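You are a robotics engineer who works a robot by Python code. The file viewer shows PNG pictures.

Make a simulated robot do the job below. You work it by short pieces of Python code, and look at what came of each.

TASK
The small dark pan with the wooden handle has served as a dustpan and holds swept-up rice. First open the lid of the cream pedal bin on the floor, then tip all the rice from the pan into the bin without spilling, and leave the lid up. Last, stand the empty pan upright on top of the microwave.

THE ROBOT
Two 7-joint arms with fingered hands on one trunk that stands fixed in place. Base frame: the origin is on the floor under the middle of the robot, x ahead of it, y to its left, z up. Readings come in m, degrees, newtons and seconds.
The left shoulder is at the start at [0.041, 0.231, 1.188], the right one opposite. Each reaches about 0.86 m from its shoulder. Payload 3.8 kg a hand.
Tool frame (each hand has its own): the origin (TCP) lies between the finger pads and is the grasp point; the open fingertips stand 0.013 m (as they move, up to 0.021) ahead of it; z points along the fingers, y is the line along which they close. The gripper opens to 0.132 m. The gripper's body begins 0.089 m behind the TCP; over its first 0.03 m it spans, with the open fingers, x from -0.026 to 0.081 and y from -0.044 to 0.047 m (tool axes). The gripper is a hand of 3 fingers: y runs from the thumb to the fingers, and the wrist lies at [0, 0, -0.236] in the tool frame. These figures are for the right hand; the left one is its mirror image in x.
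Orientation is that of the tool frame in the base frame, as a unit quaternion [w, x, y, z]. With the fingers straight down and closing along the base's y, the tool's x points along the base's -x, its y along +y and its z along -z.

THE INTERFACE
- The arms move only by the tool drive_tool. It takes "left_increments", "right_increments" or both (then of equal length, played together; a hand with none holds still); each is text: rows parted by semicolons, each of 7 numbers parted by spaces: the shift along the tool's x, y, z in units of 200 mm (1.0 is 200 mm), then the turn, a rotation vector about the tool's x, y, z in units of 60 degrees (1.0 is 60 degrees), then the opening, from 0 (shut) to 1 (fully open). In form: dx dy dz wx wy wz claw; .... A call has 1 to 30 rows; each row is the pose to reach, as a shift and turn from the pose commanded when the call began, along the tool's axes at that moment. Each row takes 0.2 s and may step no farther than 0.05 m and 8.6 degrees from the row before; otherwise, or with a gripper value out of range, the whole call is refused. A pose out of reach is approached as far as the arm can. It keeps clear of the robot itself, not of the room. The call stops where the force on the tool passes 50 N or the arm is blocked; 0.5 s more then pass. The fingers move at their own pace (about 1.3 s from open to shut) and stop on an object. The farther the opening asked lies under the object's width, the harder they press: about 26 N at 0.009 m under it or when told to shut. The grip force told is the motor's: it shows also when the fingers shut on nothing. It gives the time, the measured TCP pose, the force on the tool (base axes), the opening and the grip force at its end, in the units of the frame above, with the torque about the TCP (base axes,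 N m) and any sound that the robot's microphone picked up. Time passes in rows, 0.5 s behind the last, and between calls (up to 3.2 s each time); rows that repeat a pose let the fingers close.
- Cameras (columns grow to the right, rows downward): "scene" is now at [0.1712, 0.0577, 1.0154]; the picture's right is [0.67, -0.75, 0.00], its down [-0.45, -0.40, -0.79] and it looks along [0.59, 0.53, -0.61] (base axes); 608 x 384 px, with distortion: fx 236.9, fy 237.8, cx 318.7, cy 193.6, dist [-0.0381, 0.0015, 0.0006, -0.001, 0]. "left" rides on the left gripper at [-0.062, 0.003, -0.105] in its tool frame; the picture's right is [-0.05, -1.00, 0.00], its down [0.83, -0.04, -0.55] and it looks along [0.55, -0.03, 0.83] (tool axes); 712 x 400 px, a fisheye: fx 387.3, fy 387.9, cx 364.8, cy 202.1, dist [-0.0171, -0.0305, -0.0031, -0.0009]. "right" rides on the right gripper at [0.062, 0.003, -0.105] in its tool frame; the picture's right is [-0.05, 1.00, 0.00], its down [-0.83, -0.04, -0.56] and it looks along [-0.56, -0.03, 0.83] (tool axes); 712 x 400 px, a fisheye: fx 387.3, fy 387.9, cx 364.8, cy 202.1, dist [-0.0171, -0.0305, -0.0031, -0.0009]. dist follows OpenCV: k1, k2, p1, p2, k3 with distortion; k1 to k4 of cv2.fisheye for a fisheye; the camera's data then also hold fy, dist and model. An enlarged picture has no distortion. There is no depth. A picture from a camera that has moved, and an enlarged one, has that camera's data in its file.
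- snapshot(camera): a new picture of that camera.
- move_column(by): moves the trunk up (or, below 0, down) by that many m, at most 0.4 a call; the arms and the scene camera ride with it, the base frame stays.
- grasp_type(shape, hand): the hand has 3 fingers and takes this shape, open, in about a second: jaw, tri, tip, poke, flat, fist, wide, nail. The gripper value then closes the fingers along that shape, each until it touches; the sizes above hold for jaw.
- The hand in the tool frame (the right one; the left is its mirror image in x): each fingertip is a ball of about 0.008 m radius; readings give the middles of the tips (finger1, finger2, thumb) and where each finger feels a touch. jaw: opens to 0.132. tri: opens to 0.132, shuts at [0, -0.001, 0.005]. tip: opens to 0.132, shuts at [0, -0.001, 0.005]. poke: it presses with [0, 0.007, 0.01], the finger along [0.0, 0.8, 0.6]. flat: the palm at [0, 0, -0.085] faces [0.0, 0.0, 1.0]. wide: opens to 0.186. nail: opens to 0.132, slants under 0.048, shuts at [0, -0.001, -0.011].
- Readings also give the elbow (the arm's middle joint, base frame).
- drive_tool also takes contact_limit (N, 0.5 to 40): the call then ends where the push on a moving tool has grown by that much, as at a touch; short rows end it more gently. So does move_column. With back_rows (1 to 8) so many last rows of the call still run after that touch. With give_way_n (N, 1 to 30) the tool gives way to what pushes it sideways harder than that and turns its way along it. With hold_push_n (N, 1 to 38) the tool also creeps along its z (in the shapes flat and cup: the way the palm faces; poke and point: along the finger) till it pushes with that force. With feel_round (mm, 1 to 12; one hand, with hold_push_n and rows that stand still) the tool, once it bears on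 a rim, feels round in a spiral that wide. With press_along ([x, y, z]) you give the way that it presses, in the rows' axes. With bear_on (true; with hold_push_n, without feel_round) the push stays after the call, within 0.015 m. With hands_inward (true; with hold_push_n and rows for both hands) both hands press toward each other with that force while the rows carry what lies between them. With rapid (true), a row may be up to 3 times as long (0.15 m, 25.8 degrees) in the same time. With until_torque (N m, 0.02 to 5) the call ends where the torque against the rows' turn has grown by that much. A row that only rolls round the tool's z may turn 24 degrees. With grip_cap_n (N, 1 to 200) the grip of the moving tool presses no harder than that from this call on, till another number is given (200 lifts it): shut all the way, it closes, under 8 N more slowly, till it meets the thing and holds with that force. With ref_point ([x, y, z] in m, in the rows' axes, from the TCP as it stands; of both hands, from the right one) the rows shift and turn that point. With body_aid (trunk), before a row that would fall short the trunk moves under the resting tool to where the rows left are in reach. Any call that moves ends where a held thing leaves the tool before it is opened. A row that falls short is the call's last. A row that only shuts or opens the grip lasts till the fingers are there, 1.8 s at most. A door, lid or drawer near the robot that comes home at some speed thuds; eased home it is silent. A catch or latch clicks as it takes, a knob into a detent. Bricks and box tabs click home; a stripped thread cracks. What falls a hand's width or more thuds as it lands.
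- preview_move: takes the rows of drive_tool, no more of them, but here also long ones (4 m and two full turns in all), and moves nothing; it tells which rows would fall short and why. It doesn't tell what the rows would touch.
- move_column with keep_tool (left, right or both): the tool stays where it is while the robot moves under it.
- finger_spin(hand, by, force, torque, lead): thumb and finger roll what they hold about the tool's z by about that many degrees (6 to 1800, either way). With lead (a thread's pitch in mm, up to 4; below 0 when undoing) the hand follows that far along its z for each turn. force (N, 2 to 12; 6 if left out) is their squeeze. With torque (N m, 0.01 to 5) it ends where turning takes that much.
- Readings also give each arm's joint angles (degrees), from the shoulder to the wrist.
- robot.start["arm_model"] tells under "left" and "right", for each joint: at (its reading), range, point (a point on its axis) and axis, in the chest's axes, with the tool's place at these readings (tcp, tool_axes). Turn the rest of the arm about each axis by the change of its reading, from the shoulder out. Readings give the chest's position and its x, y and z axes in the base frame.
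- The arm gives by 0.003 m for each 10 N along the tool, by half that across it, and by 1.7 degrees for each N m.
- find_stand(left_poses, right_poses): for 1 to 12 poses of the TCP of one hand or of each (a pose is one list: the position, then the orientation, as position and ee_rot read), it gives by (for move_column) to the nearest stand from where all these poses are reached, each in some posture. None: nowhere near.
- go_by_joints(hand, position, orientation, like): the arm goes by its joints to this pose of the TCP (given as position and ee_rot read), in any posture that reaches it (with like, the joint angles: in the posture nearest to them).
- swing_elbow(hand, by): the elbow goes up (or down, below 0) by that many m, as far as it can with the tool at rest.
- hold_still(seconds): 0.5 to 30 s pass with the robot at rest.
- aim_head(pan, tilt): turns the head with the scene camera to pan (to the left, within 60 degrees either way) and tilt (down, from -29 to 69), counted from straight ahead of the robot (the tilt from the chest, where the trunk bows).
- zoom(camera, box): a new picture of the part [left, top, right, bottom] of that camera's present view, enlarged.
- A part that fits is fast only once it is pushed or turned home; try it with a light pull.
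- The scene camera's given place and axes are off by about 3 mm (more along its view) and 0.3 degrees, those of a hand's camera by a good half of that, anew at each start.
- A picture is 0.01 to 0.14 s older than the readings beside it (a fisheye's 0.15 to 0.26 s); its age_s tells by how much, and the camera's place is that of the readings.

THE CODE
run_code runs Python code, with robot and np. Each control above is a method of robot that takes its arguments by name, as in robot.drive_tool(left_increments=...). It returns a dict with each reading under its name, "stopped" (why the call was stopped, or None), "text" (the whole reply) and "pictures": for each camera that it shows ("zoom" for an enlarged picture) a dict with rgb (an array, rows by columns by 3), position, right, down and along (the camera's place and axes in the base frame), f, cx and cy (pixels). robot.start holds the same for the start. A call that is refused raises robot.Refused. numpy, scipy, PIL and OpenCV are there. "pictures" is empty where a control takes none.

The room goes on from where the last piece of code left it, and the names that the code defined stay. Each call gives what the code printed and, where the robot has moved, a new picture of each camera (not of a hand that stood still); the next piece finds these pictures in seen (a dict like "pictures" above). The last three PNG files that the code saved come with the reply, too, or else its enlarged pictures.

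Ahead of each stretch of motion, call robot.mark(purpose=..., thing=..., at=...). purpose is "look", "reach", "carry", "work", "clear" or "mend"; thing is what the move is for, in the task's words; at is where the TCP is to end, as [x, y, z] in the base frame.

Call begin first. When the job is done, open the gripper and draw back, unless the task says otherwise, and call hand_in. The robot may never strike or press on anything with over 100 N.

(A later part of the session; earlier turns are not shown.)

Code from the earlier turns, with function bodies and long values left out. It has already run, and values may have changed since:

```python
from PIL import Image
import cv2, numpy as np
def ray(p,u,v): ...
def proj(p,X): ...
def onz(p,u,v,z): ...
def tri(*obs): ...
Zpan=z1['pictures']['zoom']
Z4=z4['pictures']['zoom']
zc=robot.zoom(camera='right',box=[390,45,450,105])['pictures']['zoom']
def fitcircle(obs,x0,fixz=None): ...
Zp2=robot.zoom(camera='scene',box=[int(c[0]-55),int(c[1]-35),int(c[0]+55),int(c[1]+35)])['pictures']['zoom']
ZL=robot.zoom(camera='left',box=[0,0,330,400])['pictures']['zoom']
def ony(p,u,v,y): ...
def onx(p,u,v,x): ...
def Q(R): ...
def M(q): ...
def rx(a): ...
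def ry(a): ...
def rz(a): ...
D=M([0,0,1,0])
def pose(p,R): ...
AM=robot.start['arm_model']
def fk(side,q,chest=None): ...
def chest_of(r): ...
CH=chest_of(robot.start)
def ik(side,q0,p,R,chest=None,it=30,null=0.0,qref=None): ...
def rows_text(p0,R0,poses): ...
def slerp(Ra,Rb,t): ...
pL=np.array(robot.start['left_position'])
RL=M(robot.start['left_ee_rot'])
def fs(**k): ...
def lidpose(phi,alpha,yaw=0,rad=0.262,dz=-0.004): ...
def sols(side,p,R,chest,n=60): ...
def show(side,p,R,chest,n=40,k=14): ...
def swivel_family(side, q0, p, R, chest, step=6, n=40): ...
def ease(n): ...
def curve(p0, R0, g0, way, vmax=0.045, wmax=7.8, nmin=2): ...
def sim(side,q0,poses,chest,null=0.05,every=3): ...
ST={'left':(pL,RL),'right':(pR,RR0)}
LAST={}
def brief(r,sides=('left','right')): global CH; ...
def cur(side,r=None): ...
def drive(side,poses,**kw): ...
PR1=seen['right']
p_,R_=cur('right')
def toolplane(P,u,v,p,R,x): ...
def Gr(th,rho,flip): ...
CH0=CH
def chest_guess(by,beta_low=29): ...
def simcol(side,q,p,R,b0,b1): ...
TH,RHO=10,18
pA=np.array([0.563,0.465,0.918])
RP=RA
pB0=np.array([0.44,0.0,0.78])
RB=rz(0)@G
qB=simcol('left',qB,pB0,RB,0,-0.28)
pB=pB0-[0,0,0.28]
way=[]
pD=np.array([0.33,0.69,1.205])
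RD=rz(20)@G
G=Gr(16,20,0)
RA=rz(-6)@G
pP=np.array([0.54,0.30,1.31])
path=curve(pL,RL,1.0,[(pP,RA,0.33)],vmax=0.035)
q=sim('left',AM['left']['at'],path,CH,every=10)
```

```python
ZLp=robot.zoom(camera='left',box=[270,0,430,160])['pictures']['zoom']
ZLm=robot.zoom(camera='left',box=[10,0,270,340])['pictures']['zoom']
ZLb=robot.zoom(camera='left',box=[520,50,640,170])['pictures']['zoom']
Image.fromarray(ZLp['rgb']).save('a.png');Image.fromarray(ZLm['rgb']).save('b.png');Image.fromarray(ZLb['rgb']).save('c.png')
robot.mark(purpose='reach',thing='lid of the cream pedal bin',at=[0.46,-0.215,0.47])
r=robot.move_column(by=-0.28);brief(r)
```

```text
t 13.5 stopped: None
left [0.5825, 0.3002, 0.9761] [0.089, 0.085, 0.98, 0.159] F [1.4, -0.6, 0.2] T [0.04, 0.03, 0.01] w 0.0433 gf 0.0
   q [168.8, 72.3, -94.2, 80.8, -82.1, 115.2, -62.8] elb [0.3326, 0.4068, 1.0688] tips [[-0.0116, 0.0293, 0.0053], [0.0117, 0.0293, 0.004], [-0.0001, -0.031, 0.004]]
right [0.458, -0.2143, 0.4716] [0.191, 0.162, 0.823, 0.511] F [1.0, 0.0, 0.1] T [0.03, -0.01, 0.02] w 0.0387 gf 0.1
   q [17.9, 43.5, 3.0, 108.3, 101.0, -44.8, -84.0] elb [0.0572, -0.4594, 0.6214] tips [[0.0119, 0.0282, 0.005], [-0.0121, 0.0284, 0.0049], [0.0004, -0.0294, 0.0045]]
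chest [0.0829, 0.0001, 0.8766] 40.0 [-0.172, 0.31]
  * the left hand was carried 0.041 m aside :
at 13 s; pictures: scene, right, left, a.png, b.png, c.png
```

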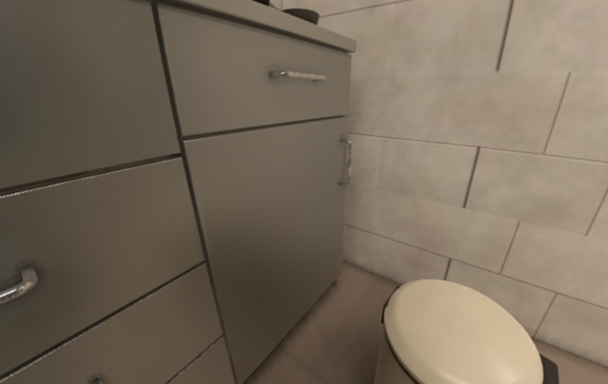

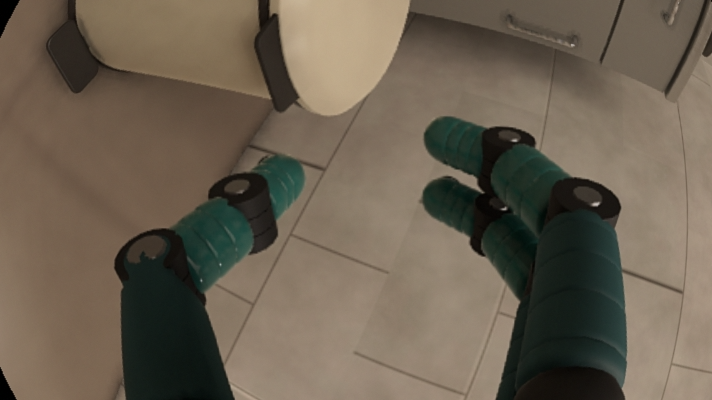

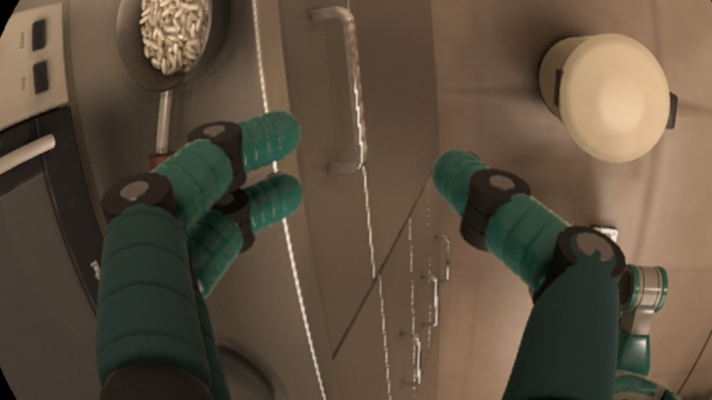

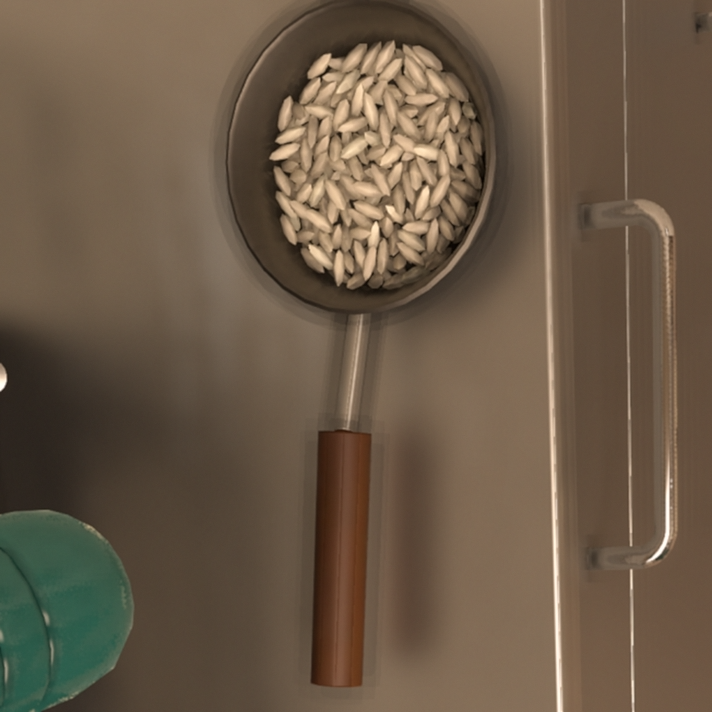

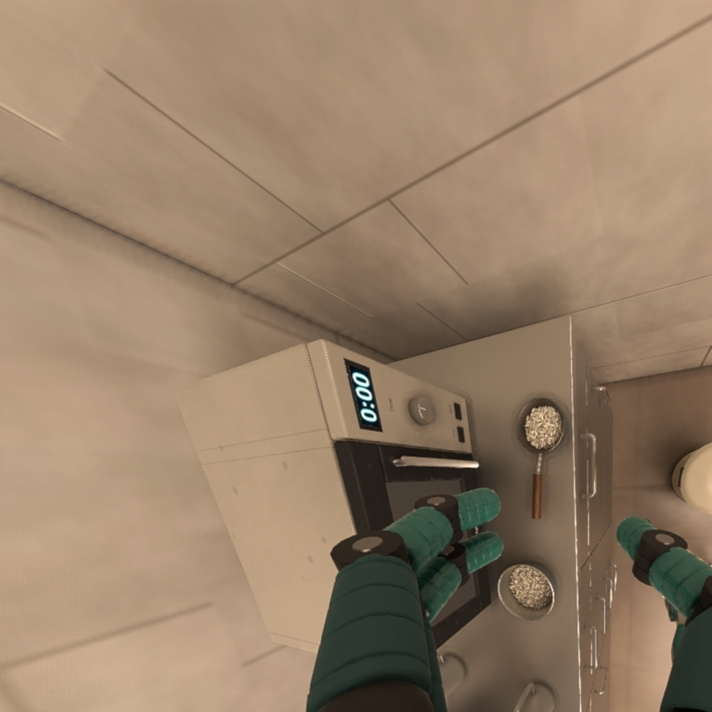

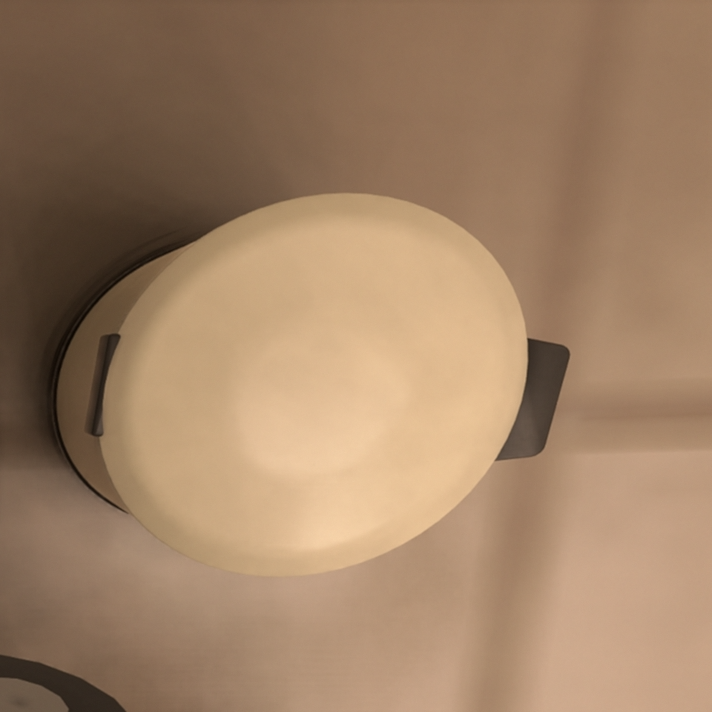

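```python
CHlow=CH
ST['left']=cur('left');ST['right']=(ST['right'][0]+[0,0,-0.28+0.001],ST['right'][1])
S3=seen['scene'];print({k:v for k,v in S3.items() if k!='rgb'})
robot.mark(purpose='look',thing='cream pedal bin',at=[0.458,-0.214,0.472])
r=robot.aim_head(pan=0,tilt=12)
S4=robot.snapshot(camera='scene')['pictures']['scene'];print({k:v for k,v in S4.items() if k!='rgb'})
def zoomat(cam,P,X,half):
    c=proj(P,X)[0]
    H,W=P['rgb'].shape[:2]
    hx,hy=(half*1.583,half) if cam=='scene' else (half,half)
    box=[int(max(0,c[0]-hx)),int(max(0,c[1]-hy)),int(min(W,c[0]+hx)),int(min(H,c[1]+hy))]
    return robot.zoom(camera=cam,box=box)['pictures']['zoom']
ZRt=robot.zoom(camera='right',box=[220,0,340,120])['pictures']['zoom']
ZSt=zoomat('scene',S4,[0.53,-0.12,0.346],34)
ZSh=zoomat('scene',S4,[0.55,0.137,0.35],34)
```

```text
{'position': array([0.1608, 0.0525, 0.7357]), 'right': array([ 0.5669, -0.8238,  0.    ]), 'down': array([-0.3176, -0.2185, -0.9227]), 'along': array([ 0.7601,  0.523 , -0.3855]), 'f': 236.9, 'cx': 318.7, 'cy': 193.6, 'fy': 237.8, 'dist': array([-0.0381,  0.0015,  0.0006, -0.001 ,  0.    ]), 'model': 'radial', 'age_s': 0.046}
{'position': array([ 0.1771, -0.    ,  0.7353]), 'right': array([-0.0005, -1.    ,  0.    ]), 'down': array([-0.3885,  0.0002, -0.9214]), 'along': array([ 0.9214, -0.0005, -0.3885]), 'f': 236.9, 'cx': 318.7, 'cy': 193.6, 'fy': 237.8, 'dist': array([-0.0381,  0.0015,  0.0006, -0.001 ,  0.    ]), 'model': 'radial', 'age_s': 0.05}
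at 15 s; pictures: scene, 179_zoom.png, 180_zoom.png, 181_zoom.png
```

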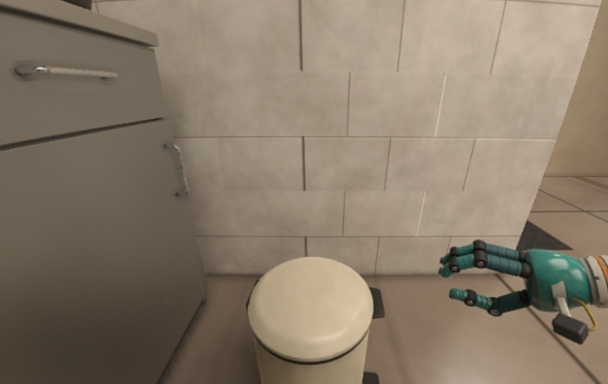

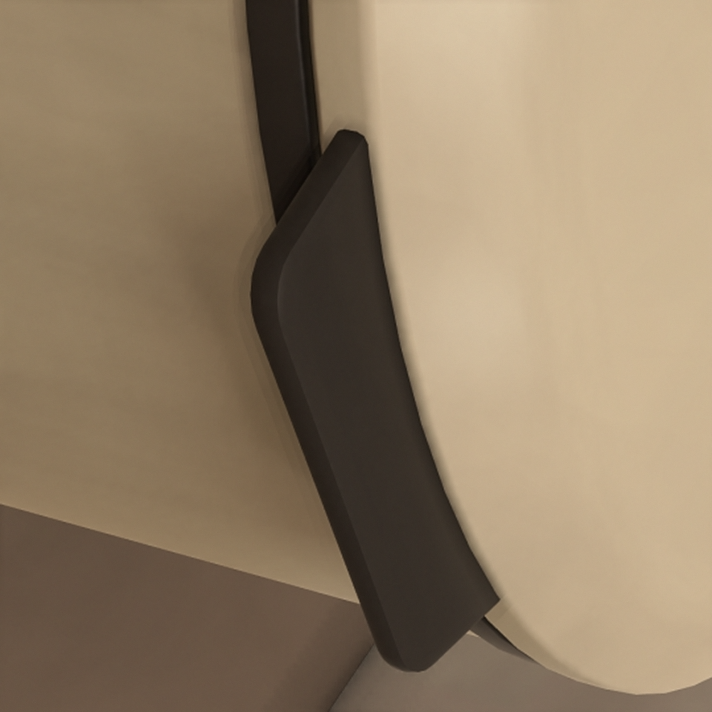

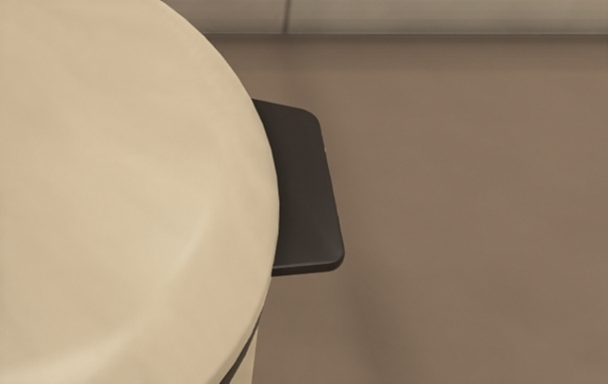

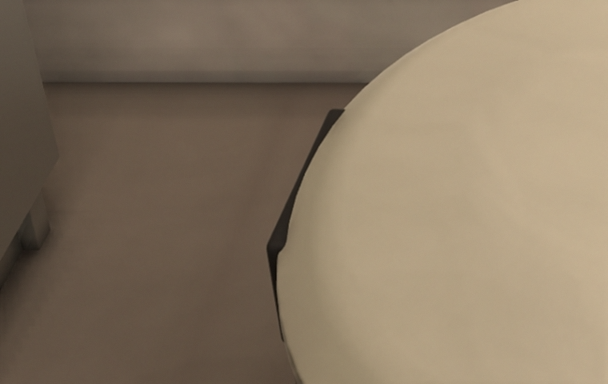

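```python
c_near=tri((ZRt,281,295),(ZSt,342,259),(ZLb,540,454));print('near outer top',c_near)
c_far=tri((ZRt,412,666),(ZSt,315,114),(ZLb,569,348));print('far outer top',c_far)
print('near root top',tri((ZRt,365,140),(ZSt,272,267),(ZLb,497,459)))
print('far root top',tri((ZRt,499,599),(ZSt,253,99),(ZLb,528,338)))
print('near outer bottom',tri((ZRt,252,283),(ZSt,341,267)))
print('hinge near',tri((ZSh,276,246),(ZLb,97,434),(zc,404,332)))
print('hinge far',tri((ZSh,336,111),(ZLb,113,336),(zc,383,502)))
for z in (0.346,0.35): print(z,[onz(ZRt,*a,z) for a in [(281,295),(412,666),(365,140),(499,599),(415,400)]])
ZLp2=robot.zoom(camera='left',box=[90,0,270,180])['pictures']['zoom']
```

```text
near outer top (array([ 0.495 , -0.1256,  0.3534]), [0.0012, 0.0014, 0.0008])
far outer top (array([ 0.56  , -0.1315,  0.3528]), [0.0002, 0.0006, 0.0008])
near root top (array([ 0.4918, -0.1015,  0.3533]), [0.0002, 0.0019, 0.0019])
far root top (array([ 0.5676, -0.1088,  0.3535]), [0.0005, 0.0009, 0.0006])
near outer bottom (array([ 0.4957, -0.125 ,  0.3483]), [0.0006, 0.0006])
hinge near (array([0.5172, 0.1366, 0.3572]), [0.003, 0.0007, 0.0029])
hinge far (array([0.5836, 0.1311, 0.3569]), [0.0028, 0.0005, 0.0031])
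0.346 [array([ 0.5034, -0.1187,  0.346 ]), array([ 0.569 , -0.1253,  0.346 ]), array([ 0.4987, -0.0932,  0.346 ]), array([ 0.5789, -0.1006,  0.346 ]), array([ 0.5346, -0.1023,  0.346 ])]
0.35 [array([ 0.4997, -0.1224,  0.35  ]), array([ 0.5637, -0.1288,  0.35  ]), array([ 0.4951, -0.0976,  0.35  ]), array([ 0.5733, -0.1048,  0.35  ]), array([ 0.5301, -0.1064,  0.35  ])]
at 15 s; pictures: 183_zoom.png
```

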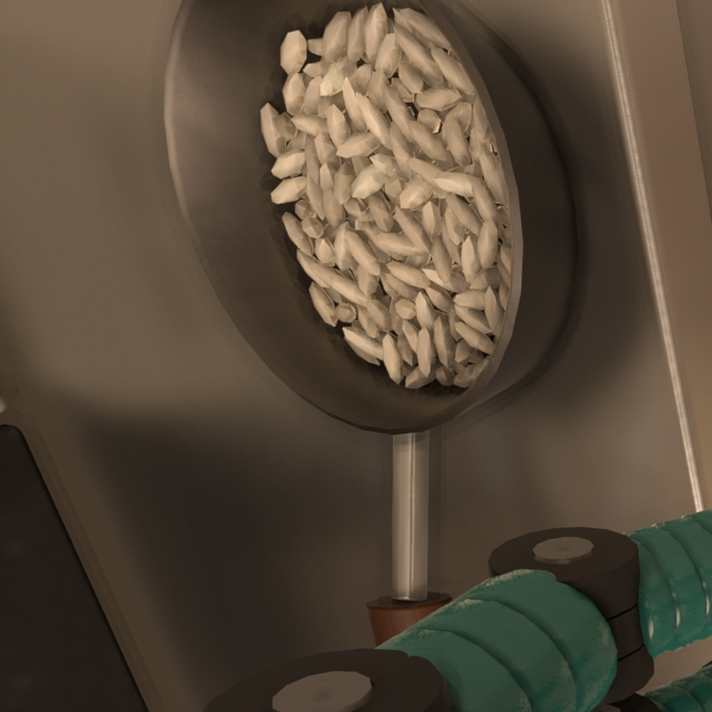

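```python
Hh=np.array([0.5505,0.134,0.351]);B=rz(-5.2);RT=0.265
def lidgrip(phi,al,psi,yt,w,gap=0.0,xt=-0.004):
    Rl=B@rx(-phi)
    R=Rl@rx(-al)@rz(-psi)@rx(90)@D
    th=Hh+Rl@np.array([xt,-(RT-yt),-0.003-0.008-gap])
    return th-R@np.array([0,-(w/2+0.0098),0.0045]),R,w/0.132+0.005
def lidat(phi):
    return lidgrip(phi,np.interp(phi,[0,110],[12,-28]),np.interp(phi,[0,110],[28,34]),np.interp(phi,[0,8,30,70],[0.009,0.010,0.013,0.017]),np.interp(phi,[0,30,75],[0.039,0.039,0.02]))
pin,Rin,gin=lidgrip(0,12,28,0.009,0.039,gap=0.006)
print(pin,Rin[:,2])
p0,R0=ST['right'];print(p0,cur('right',LAST['r'])[0])
back=np.array([Rin[0,2],Rin[1,2],0]);back/=np.linalg.norm(back)
appr=curve(p0,R0,0.3,[(pin-0.05*back+[0,0,0.02],Rin,gin),(pin-0.022*back+[0,0,0.002],Rin,gin),(pin,Rin,gin)],vmax=0.022)
for p,R,g in appr:print(p+R@np.array([0,-0.0294,0.0045]))
q=sim('right',LAST['r']['right_joint angles'],appr,CH,every=4)
arc=[lidat(ph) for ph in np.linspace(0,108,19)]
q=sim('right',q,arc,CH,every=3)
print(robot.preview_move(right_increments=rows_text(p0,R0,appr[::2]+arc))['text'])
```

```text
[ 0.5214 -0.1182  0.3635] [ 0.5458  0.8175 -0.1836]
[ 0.46  -0.215  0.471] [ 0.458  -0.2143  0.4716]
[ 0.4633 -0.2179  0.4322]
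[ 0.468  -0.2091  0.4177]
[ 0.474  -0.1982  0.4007]
[ 0.4812 -0.1856  0.3826]
[ 0.4894 -0.1719  0.365 ]
[ 0.4984 -0.1578  0.3493]
[ 0.5078 -0.1439  0.3381]
[ 0.5166 -0.1307  0.3343]
[ 0.5233 -0.1206  0.3339]
0 [ 19.  41.   3. 105. 102. -46. -87.] 0.0 0.0 elb [ 0.06 -0.45  0.61] wr [ 0.35 -0.4   0.55]
4 [  28.   24.    4.   83.  110.  -53. -110.] 0.0 0.0 elb [ 0.08 -0.36  0.56] wr [ 0.36 -0.36  0.44]
8 [  36.   16.    5.   72.  106.  -54. -115.] 0.0 0.0 elb [ 0.13 -0.31  0.54] wr [ 0.39 -0.31  0.41]
0 [  36.   16.    5.   73.  105.  -53. -113.] 0.0 0.0 elb [ 0.12 -0.31  0.54] wr [ 0.39 -0.31  0.41]
3 [ 31.  26.  -5. 102.  78. -40. -76.] 0.0 0.0 elb [ 0.11 -0.36  0.56] wr [ 0.39 -0.28  0.53]
6 [ 37.  26. -10. 120.  43. -53. -42.] 0.0 0.0 elb [ 0.14 -0.35  0.56] wr [ 0.39 -0.22  0.63]
9 [ 51.  21. -19. 126.  23. -75. -27.] 0.0 0.0 elb [ 0.21 -0.31  0.56] wr [ 0.4  -0.13  0.71]
12 [ 67.  14. -31. 120.  11. -92. -19.] 0.0 0.0 elb [ 0.29 -0.24  0.58] wr [ 0.4  -0.03  0.77]
15 [  83.    5.  -40.  103.    6. -101.  -15.] 0.0 0.0 elb [ 0.34 -0.16  0.63] wr [0.41 0.08 0.8 ]
18 [ 97.  -7. -46.  75.   5. -99. -12.] 0.0 0.0 elb [ 0.35 -0.08  0.69] wr [0.42 0.2  0.79]
every row is in reach
right fingertips at the last pose, as now bent (base frame): [[0.546, 0.249, 0.591], [0.566, 0.246, 0.604], [0.55, 0.191, 0.589]]
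at 15 s; pictures: scene
```

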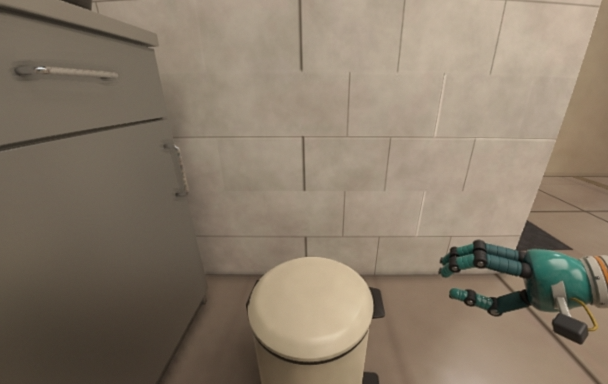

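```python
robot.mark(purpose='reach',thing='lid of the cream pedal bin',at=list(map(float,pin)))
r=drive('right',appr)
P=robot.snapshot(camera='right')['pictures']['right']
Zq=robot.zoom(camera='right',box=[200,70,480,290])['pictures']['zoom']
S=robot.snapshot(camera='scene')['pictures']['scene']
Zs=zoomat('scene',S,[0.53,-0.12,0.346],36)
p,R=cur('right');print('thumb',p+R@np.array(r['right_fingertips'][2]))
```

```text
t 17.0 stopped: None
right [0.5207, -0.117, 0.3625] [0.218, 0.186, 0.746, 0.601] F [0.0, 0.2, 0.2] T [0.01, 0.01, 0.04] w 0.0387 gf 0.1
   q [36.2, 18.8, 0.7, 71.8, 110.6, -50.6, -116.2] elb [0.1273, -0.3224, 0.5452] tips [[0.0119, 0.0282, 0.005], [-0.0121, 0.0284, 0.0049], [0.0004, -0.0294, 0.0045]]
chest [0.0829, 0.0001, 0.8766] 40.0 [-0.172, 0.31]
  * right joints allow a turn about the tool's z of : [310.0, -50.0]
   off the aim by 0.0017 0.29
thumb [ 0.5224 -0.1192  0.3329]
at 17 s; pictures: scene, right, 188_zoom.png, 190_zoom.png
```

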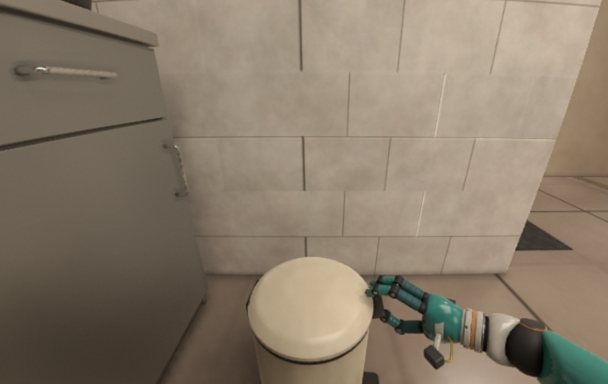

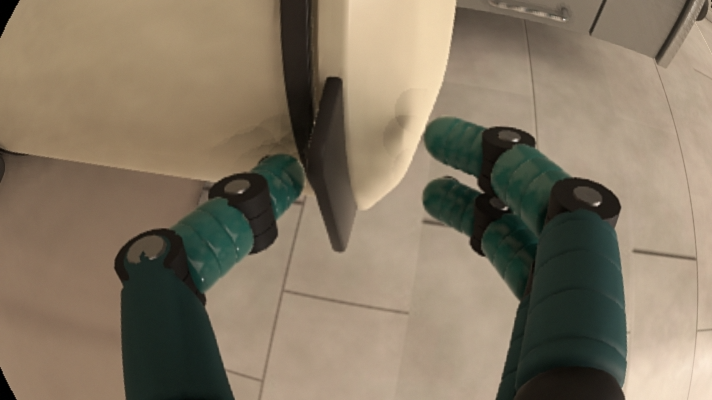

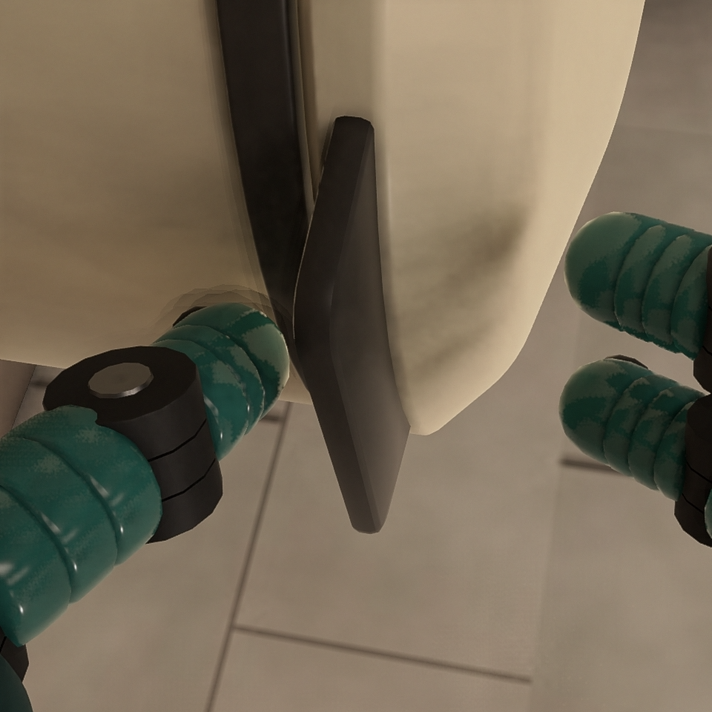

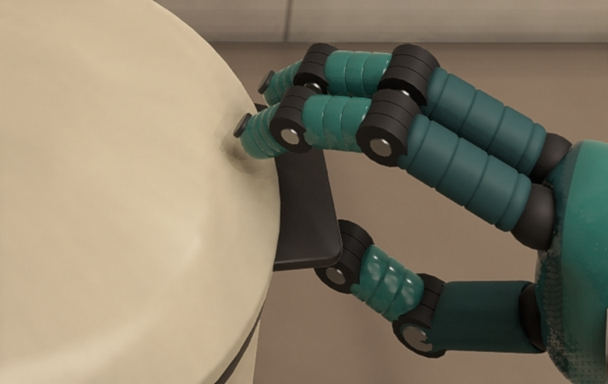

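```python
n=18
t=np.linspace(0,1,n+1)[1:]
phis=-1.3+76.3*(0.35*t+0.65*(3*t*t-2*t**3))
arc=[lidat(max(ph,0)) for ph in phis]
robot.mark(purpose='work',thing='lid of the cream pedal bin',at=list(map(float,arc[-1][0])))
r=drive('right',arc)
Zq=robot.zoom(camera='right',box=[200,70,480,290])['pictures']['zoom']
S=robot.snapshot(camera='scene')['pictures']['scene']
Zs=zoomat('scene',S,[0.54,0.05,0.45],105)
```

```text
t 21.1 stopped: None
right [0.5375, 0.0771, 0.6004] [0.277, 0.114, 0.924, 0.237] F [-0.1, 0.0, 0.8] T [0.0, -0.04, 0.01] w 0.0206 gf 0.0
   q [69.3, 11.3, -31.8, 117.5, 8.5, -94.8, -19.9] elb [0.2969, -0.2192, 0.5902] tips [[0.0118, 0.018, 0.0049], [-0.0121, 0.0184, 0.0055], [0.0001, -0.0213, 0.0045]]
chest [0.0831, 0.0005, 0.8779] 39.9 [-0.172, 0.31]
  * right joints allow a turn about the tool's z of : [90.0, -290.0]
   off the aim by 0.0023 0.22
at 21 s; pictures: scene, right, 193_zoom.png, 195_zoom.png
```

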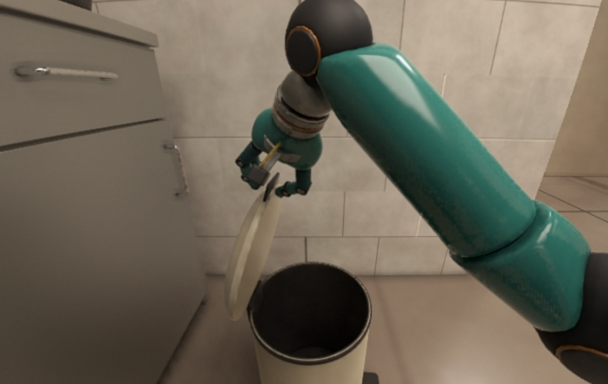

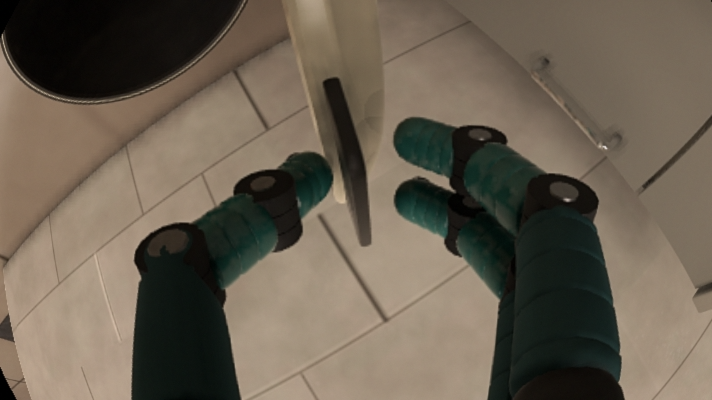

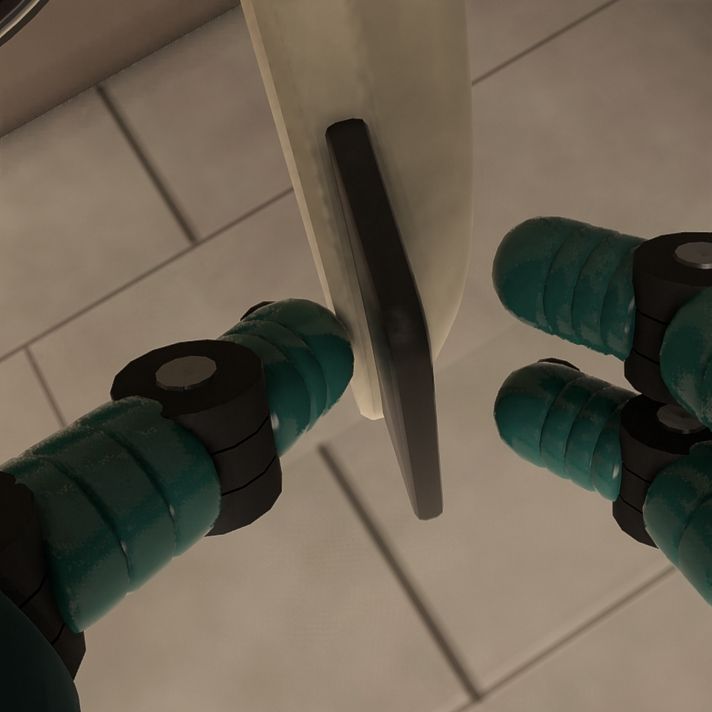

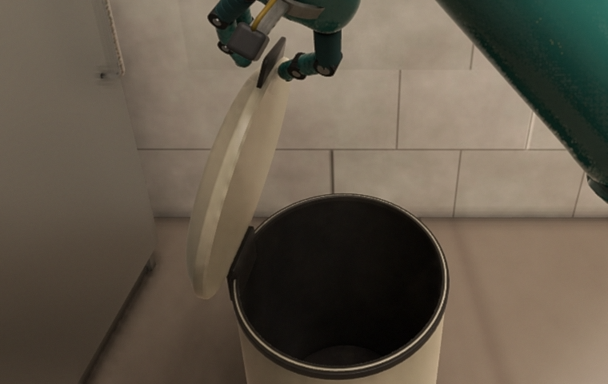

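```python
arc=[lidat(ph) for ph in np.linspace(75,97,10)[1:]]
robot.mark(purpose='work',thing='lid of the cream pedal bin',at=list(map(float,arc[-1][0])))
r=drive('right',arc,contact_limit=1.5)
Zq=robot.zoom(camera='right',box=[200,70,480,290])['pictures']['zoom']
S=robot.snapshot(camera='scene')['pictures']['scene']
Zs=zoomat('scene',S,[0.54,0.05,0.45],105)
```

```text
t 25.5 stopped: stopped in row 9 (right hand): the force on the tool changed by as much as was asked; the commanded pose now lies on the row's line, as far along as the tool got
right [0.5467, 0.1638, 0.6078] [0.289, 0.087, 0.944, 0.129] F [-0.2, -2.0, 0.3] T [0.02, 0.03, 0.0] w 0.0215 gf 0.1
   q [84.9, -0.9, -39.7, 95.5, 1.2, -101.6, -17.4] elb [0.3304, -0.1259, 0.6401] tips [[0.0118, 0.018, 0.0049], [-0.0121, 0.0184, 0.0055], [-0.0004, -0.0198, 0.0041]]
chest [0.0831, 0.0004, 0.8779] 39.9 [-0.172, 0.309]
  * right_touch : [None, None, [0.0018, -0.014, 0.0078]]
  * right joints allow a turn about the tool's z of : [210.0, -230.0]
  * stopped in row 9 (right hand) : the force on the tool changed by as much as was asked; the commanded pose now lies on the row's line, as far along as the tool got
   off the aim by 0.0079 0.85
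at 25 s; pictures: scene, right, 198_zoom.png, 200_zoom.png
```

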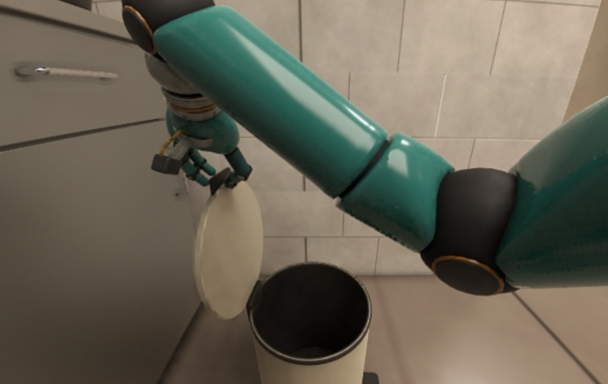

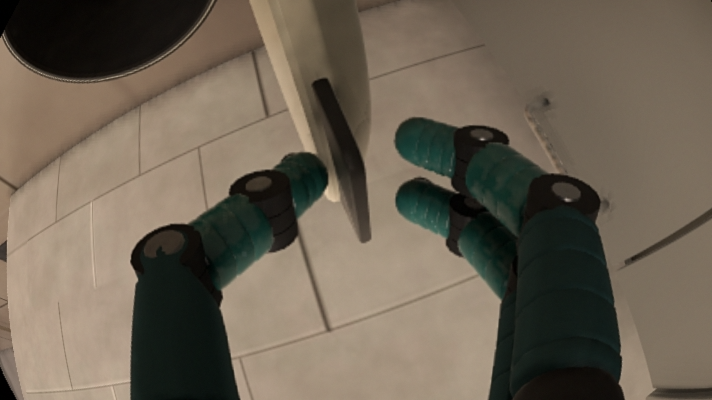

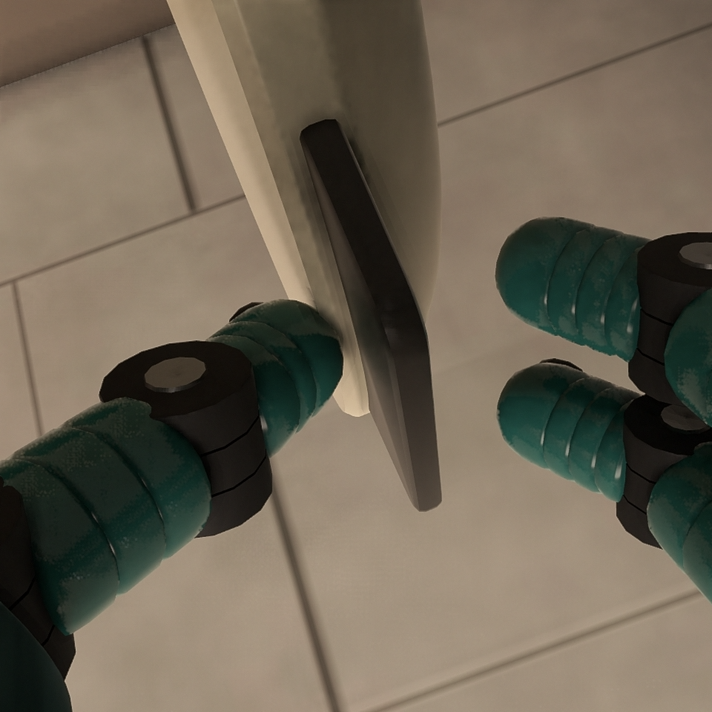

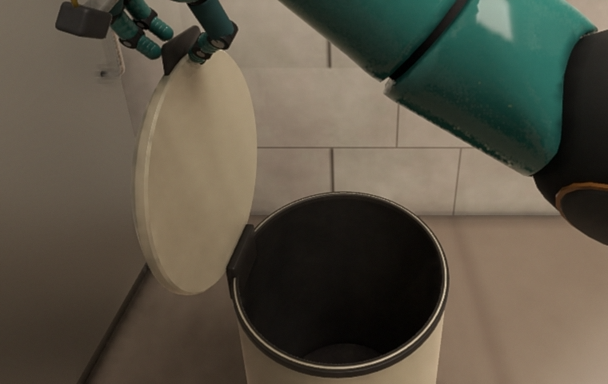

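```python
p0,R0=ST['right']
pRest=np.array([0.46,-0.31,0.61]);RRest=rz(-5)@rx(55)@D
w1=p0-0.012*R0[:,2]-0.002*R0[:,1];w2=p0-0.055*R0[:,2]+[0,-0.005,0.004]
path=[(p0-0.004*R0[:,2]-0.002*R0[:,1],R0,0.27),(p0-0.018*R0[:,2]-0.002*R0[:,1],R0,0.36),(p0-0.04*R0[:,2]-0.002*R0[:,1],R0,0.42)]
path+=curve(path[-1][0],R0,0.42,[(np.array([0.515,0.10,0.68]),slerp(R0,RRest,0.15),0.6),(np.array([0.48,-0.12,0.67]),slerp(R0,RRest,0.6),0.9),(pRest,RRest,1.0)])
for p,R,g in path[:9]:
    print((p+R@np.array([-0.012,g*0.066+0.009,0.005])).round(3),(p+R@np.array([0,-g*0.066-0.009,0.005])).round(3))
q=sim('right',LAST['r']['right_joint angles'],path,CH,every=4)
pv=robot.preview_move(right_increments=rows_text(p0,R0,path));print(len(path),pv['text'])
if 'every row is in reach' in pv['text']:
    robot.mark(purpose='clear',thing='lid of the cream pedal bin',at=list(map(float,pRest)))
    r=drive('right',path)
    S5=robot.snapshot(camera='scene')['pictures']['scene']
    Zs5=zoomat('scene',S5,[0.54,0.05,0.45],105)
```

```text
[0.559 0.185 0.621] [0.545 0.137 0.599]
[0.552 0.188 0.634] [0.536 0.128 0.608]
[0.54  0.187 0.652] [0.523 0.12  0.624]
[0.537 0.174 0.668] [0.521 0.101 0.636]
[0.534 0.157 0.688] [0.517 0.076 0.65 ]
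[0.529 0.133 0.707] [0.513 0.045 0.661]
[0.523 0.101 0.719] [0.507 0.009 0.667]
[0.516 0.064 0.725] [ 0.501 -0.032  0.665]
[0.508 0.022 0.725] [ 0.494 -0.076  0.656]
0 [  85.   -0.  -40.   96.    2. -102.  -17.] 0.0 0.0 elb [ 0.33 -0.13  0.64] wr [0.41 0.12 0.8 ]
4 [  86.    5.  -35.  113.   12. -114.  -16.] 0.0 0.0 elb [ 0.35 -0.15  0.65] wr [0.39 0.05 0.86]
8 [  75.   31.  -14.  134.   50. -109.  -13.] 0.0 0.0 elb [ 0.34 -0.32  0.64] wr [ 0.41 -0.15  0.88]
12 [ 44.  48.  18. 125.  87. -91. -44.] 0.0 0.0 elb [ 0.2  -0.46  0.64] wr [ 0.42 -0.37  0.81]
16 [ 35.  54.  25. 101. 106. -96. -69.] 0.0 0.0 elb [ 0.16 -0.49  0.66] wr [ 0.44 -0.5   0.75]
17 every row is in reach
right fingertips at the last pose, as now bent (base frame): [[0.45, -0.296, 0.619], [0.474, -0.298, 0.619], [0.46, -0.319, 0.588]]
t 29.3 stopped: None
right [0.4603, -0.3127, 0.6068] [0.02, 0.04, 0.883, 0.466] F [0.7, 0.1, 0.7] T [-0.02, -0.01, 0.0] w 0.1318 gf 0.0
   q [35.9, 51.2, 26.9, 100.7, 104.5, -98.5, -69.2] elb [0.1587, -0.483, 0.6469] tips [[0.0113, 0.0738, 0.0047], [-0.0113, 0.0737, 0.0049], [0.0002, -0.0753, 0.0038]]
chest [0.0833, 0.0004, 0.8776] 39.9 [-0.172, 0.309]
  * right joints allow a turn about the tool's z of : [280.0, -100.0]
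   off the aim by 0.0042 0.66
at 29 s; pictures: scene, right, 205_zoom.png
```

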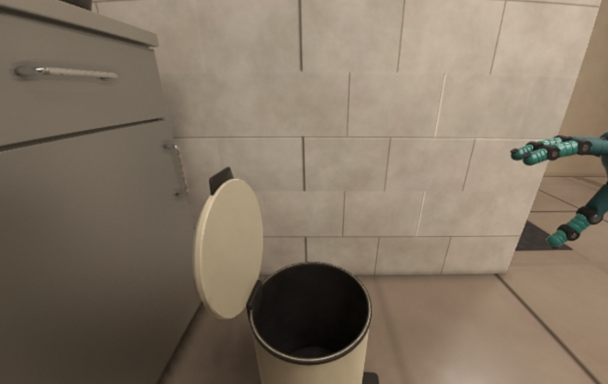

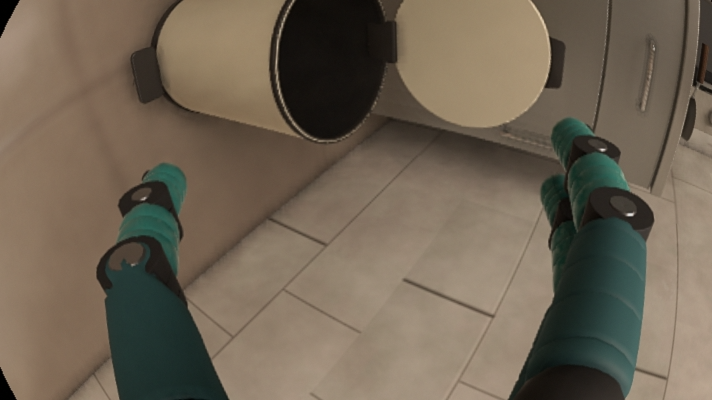

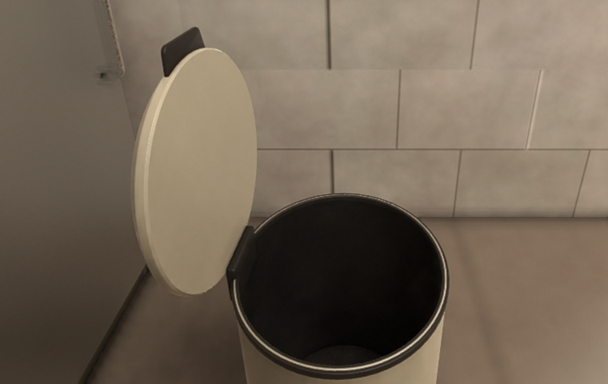

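```python
PR5=seen['right']
obs=[(Zs5,[(336,196),(236,275),(446,283),(340,367),(270,345),(420,337),(270,217),(410,217)]),(PR5,[(275,60),(325,139),(378,75),(290,120),(355,125),(281,25)])]
print('mouth',fitcircle(obs,[0.54,0.012,0.345,0.115]))
print('tab top',tri((Zs5,163,45),(PR5,563,41)),tri((Zs5,200,28),(PR5,561,87)))
print('handle end',tri((Zpan,94,175),(Z4,260,192),(Zp2,86,214),(ZLp,336,684)))
print('handle neck',tri((Zpan,274,160),(Z4,190,298),(Zp2,264,189),(ZLp,345,431),(ZLp2,409,601)))
print('neck (hand cams)',tri((ZLp,345,431),(ZLp2,409,601),(ZL,286,163)))
print('stem/pan',tri((Zpan,337,178),(Zp2,327,201)), tri((ZLp,358,313),(ZLp2,411,432)))
obs=[(Zp2,[(296,170),(397,147),(499,177),(400,198)]),
     (ZLp,[(227,150),(358,313),(495,170),(270,40),(260,265),(460,260),(460,45)]),(ZLp2,[(165,110),(400,432),(520,250),(230,310),(490,370),(490,90)])]
print('pan rim',fitcircle(obs,[0.68,0.45,0.915,0.055]))
def chest_at(by):
    f=by/-0.28
    return CH0[0]+(CHlow[0]-CH0[0])*f, ry(15+25*f)
for by in (-0.28,-0.2,-0.12):
  for th,rho in ((16,20),(20,28)):
    G=Gr(th,rho,0);RA=rz(-6)@G;pA=np.array([0.563,0.465,0.918])
    ch=chest_at(by)
    q,e,ea,pts=ik('left',[150,80,-100,90,-90,95,-65],pA,RA,ch,it=60)
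    print(by,th,rho,e)
    for q,el in swivel_family('left',q,pA,RA,ch,step=20,n=5)[::1]:
        rg=np.array(AM['left']['range'])
        if (q>=rg[:,0]).all() and (q<=rg[:,1]).all(): print('    ',q.round(0),el.round(2))
```

```text
mouth (array([0.5452, 0.0149, 0.3323, 0.1194]), array([ 0.0071,  0.0042,  0.0023, -0.0029, -0.002 , -0.0004,  0.0109,
        0.0034,  0.0007, -0.0067, -0.0104, -0.0018, -0.0067,  0.0023]))
tab top (array([0.5188, 0.1662, 0.6161]), [0.0029, 0.0029]) (array([0.5851, 0.1569, 0.6161]), [0.0014, 0.0014])
handle end (array([0.489 , 0.4735, 0.9192]), [0.0028, 0.0035, 0.0028, 0.0021])
handle neck (array([0.5795, 0.4636, 0.9147]), [0.0011, 0.0019, 0.0011, 0.0014, 0.0011])
neck (hand cams) (array([0.5795, 0.4633, 0.9149]), [0.0014, 0.0011, 0.0003])
stem/pan (array([0.6118, 0.4561, 0.9045]), [0.0, 0.0]) (array([0.6197, 0.461 , 0.9015]), [0.0014, 0.0014])
pan rim (array([0.6683, 0.4561, 0.9081, 0.0492]), array([ 0.0036,  0.0002, -0.0034, -0.0013,  0.0001, -0.0012,  0.0006,
        0.0016, -0.0006,  0.0001,  0.0008, -0.0014,  0.0003,  0.0008,
       -0.0021,  0.0002,  0.0016]))
-0.28 16 20 0.0001253742260610757
     [165.  99. -95.  94. -94. 106. -76.] [0.25 0.51 1.  ]
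     [152.  99. -79.  94. -96. 109. -77.] [0.26 0.51 0.99]
     [140.  98. -64.  94. -98. 112. -77.] [0.26 0.51 0.98]
-0.28 20 28 7.187906156339652e-05
     [ 166.  101.  -96.  103. -101.  104.  -74.] [0.24 0.52 0.99]
     [ 153.  101.  -81.  103. -102.  107.  -75.] [0.25 0.52 0.98]
     [ 140.  100.  -66.  102. -104.  109.  -75.] [0.25 0.52 0.97]
     [ 127.   99.  -51.  102. -106.  112.  -76.] [0.26 0.52 0.96]
-0.2 16 20 6.759620725111688e-06
     [ 163.   99. -116.   99.  -93.   89.  -71.] [0.22 0.51 1.09]
     [ 150.   99. -101.   99.  -95.   91.  -71.] [0.22 0.52 1.07]
     [137. 100. -86.  99. -96.  94. -72.] [0.23 0.52 1.06]
     [125.  99. -71.  99. -97.  97. -72.] [0.23 0.52 1.05]
     [112.  98. -56.  99. -99. 100. -72.] [0.24 0.52 1.04]
     [ 100.   95.  -41.   98. -102.  104.  -73.] [0.24 0.52 1.02]
-0.2 20 28 1.1093713020235765e-05
     [ 164.  100. -118.  107. -102.   88.  -67.] [0.21 0.52 1.08]
     [ 151.  101. -103.  107. -103.   91.  -67.] [0.22 0.52 1.07]
     [ 138.  101.  -88.  107. -104.   93.  -68.] [0.22 0.52 1.06]
     [ 125.  101.  -73.  107. -105.   95.  -69.] [0.22 0.52 1.05]
     [ 112.  100.  -58.  107. -106.   98.  -69.] [0.23 0.52 1.04]
     [ 100.   97.  -43.  106. -108.  101.  -71.] [0.23 0.53 1.02]
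-0.12 16 20 7.105360923801388e-05
     [  87.   92.  -47.  100. -105.   92.  -69.] [0.23 0.52 1.08]
     [  98.   94.  -62.  100. -102.   87.  -68.] [0.22 0.52 1.1 ]
     [ 110.   96.  -77.  100. -100.   84.  -67.] [0.22 0.52 1.12]
     [123.  96. -93. 100. -99.  80. -67.] [0.22 0.52 1.14]
     [ 135.   95. -108.  100.  -97.   77.  -66.] [0.22 0.51 1.15]
     [ 147.   94. -123.  100.  -94.   73.  -66.] [0.21 0.5  1.17]
     [ 158.   91. -138.   99.  -91.   68.  -66.] [0.21 0.49 1.19]
-0.12 20 28 6.420158305757496e-07
     [  86.   93.  -49.  107. -114.   90.  -65.] [0.22 0.53 1.08]
     [  98.   96.  -64.  107. -112.   87.  -63.] [0.22 0.52 1.1 ]
     [ 111.   97.  -80.  108. -110.   83.  -62.] [0.21 0.52 1.12]
     [ 123.   97.  -95.  108. -109.   80.  -61.] [0.21 0.52 1.14]
     [ 136.   96. -110.  107. -107.   77.  -60.] [0.21 0.51 1.15]
     [ 148.   94. -125.  107. -106.   73.  -59.] [0.21 0.51 1.17]
     [ 159.   91. -140.  107. -103.   68.  -58.] [0.21 0.49 1.19]
at 29 s; pictures: none, as the robot has not moved
```

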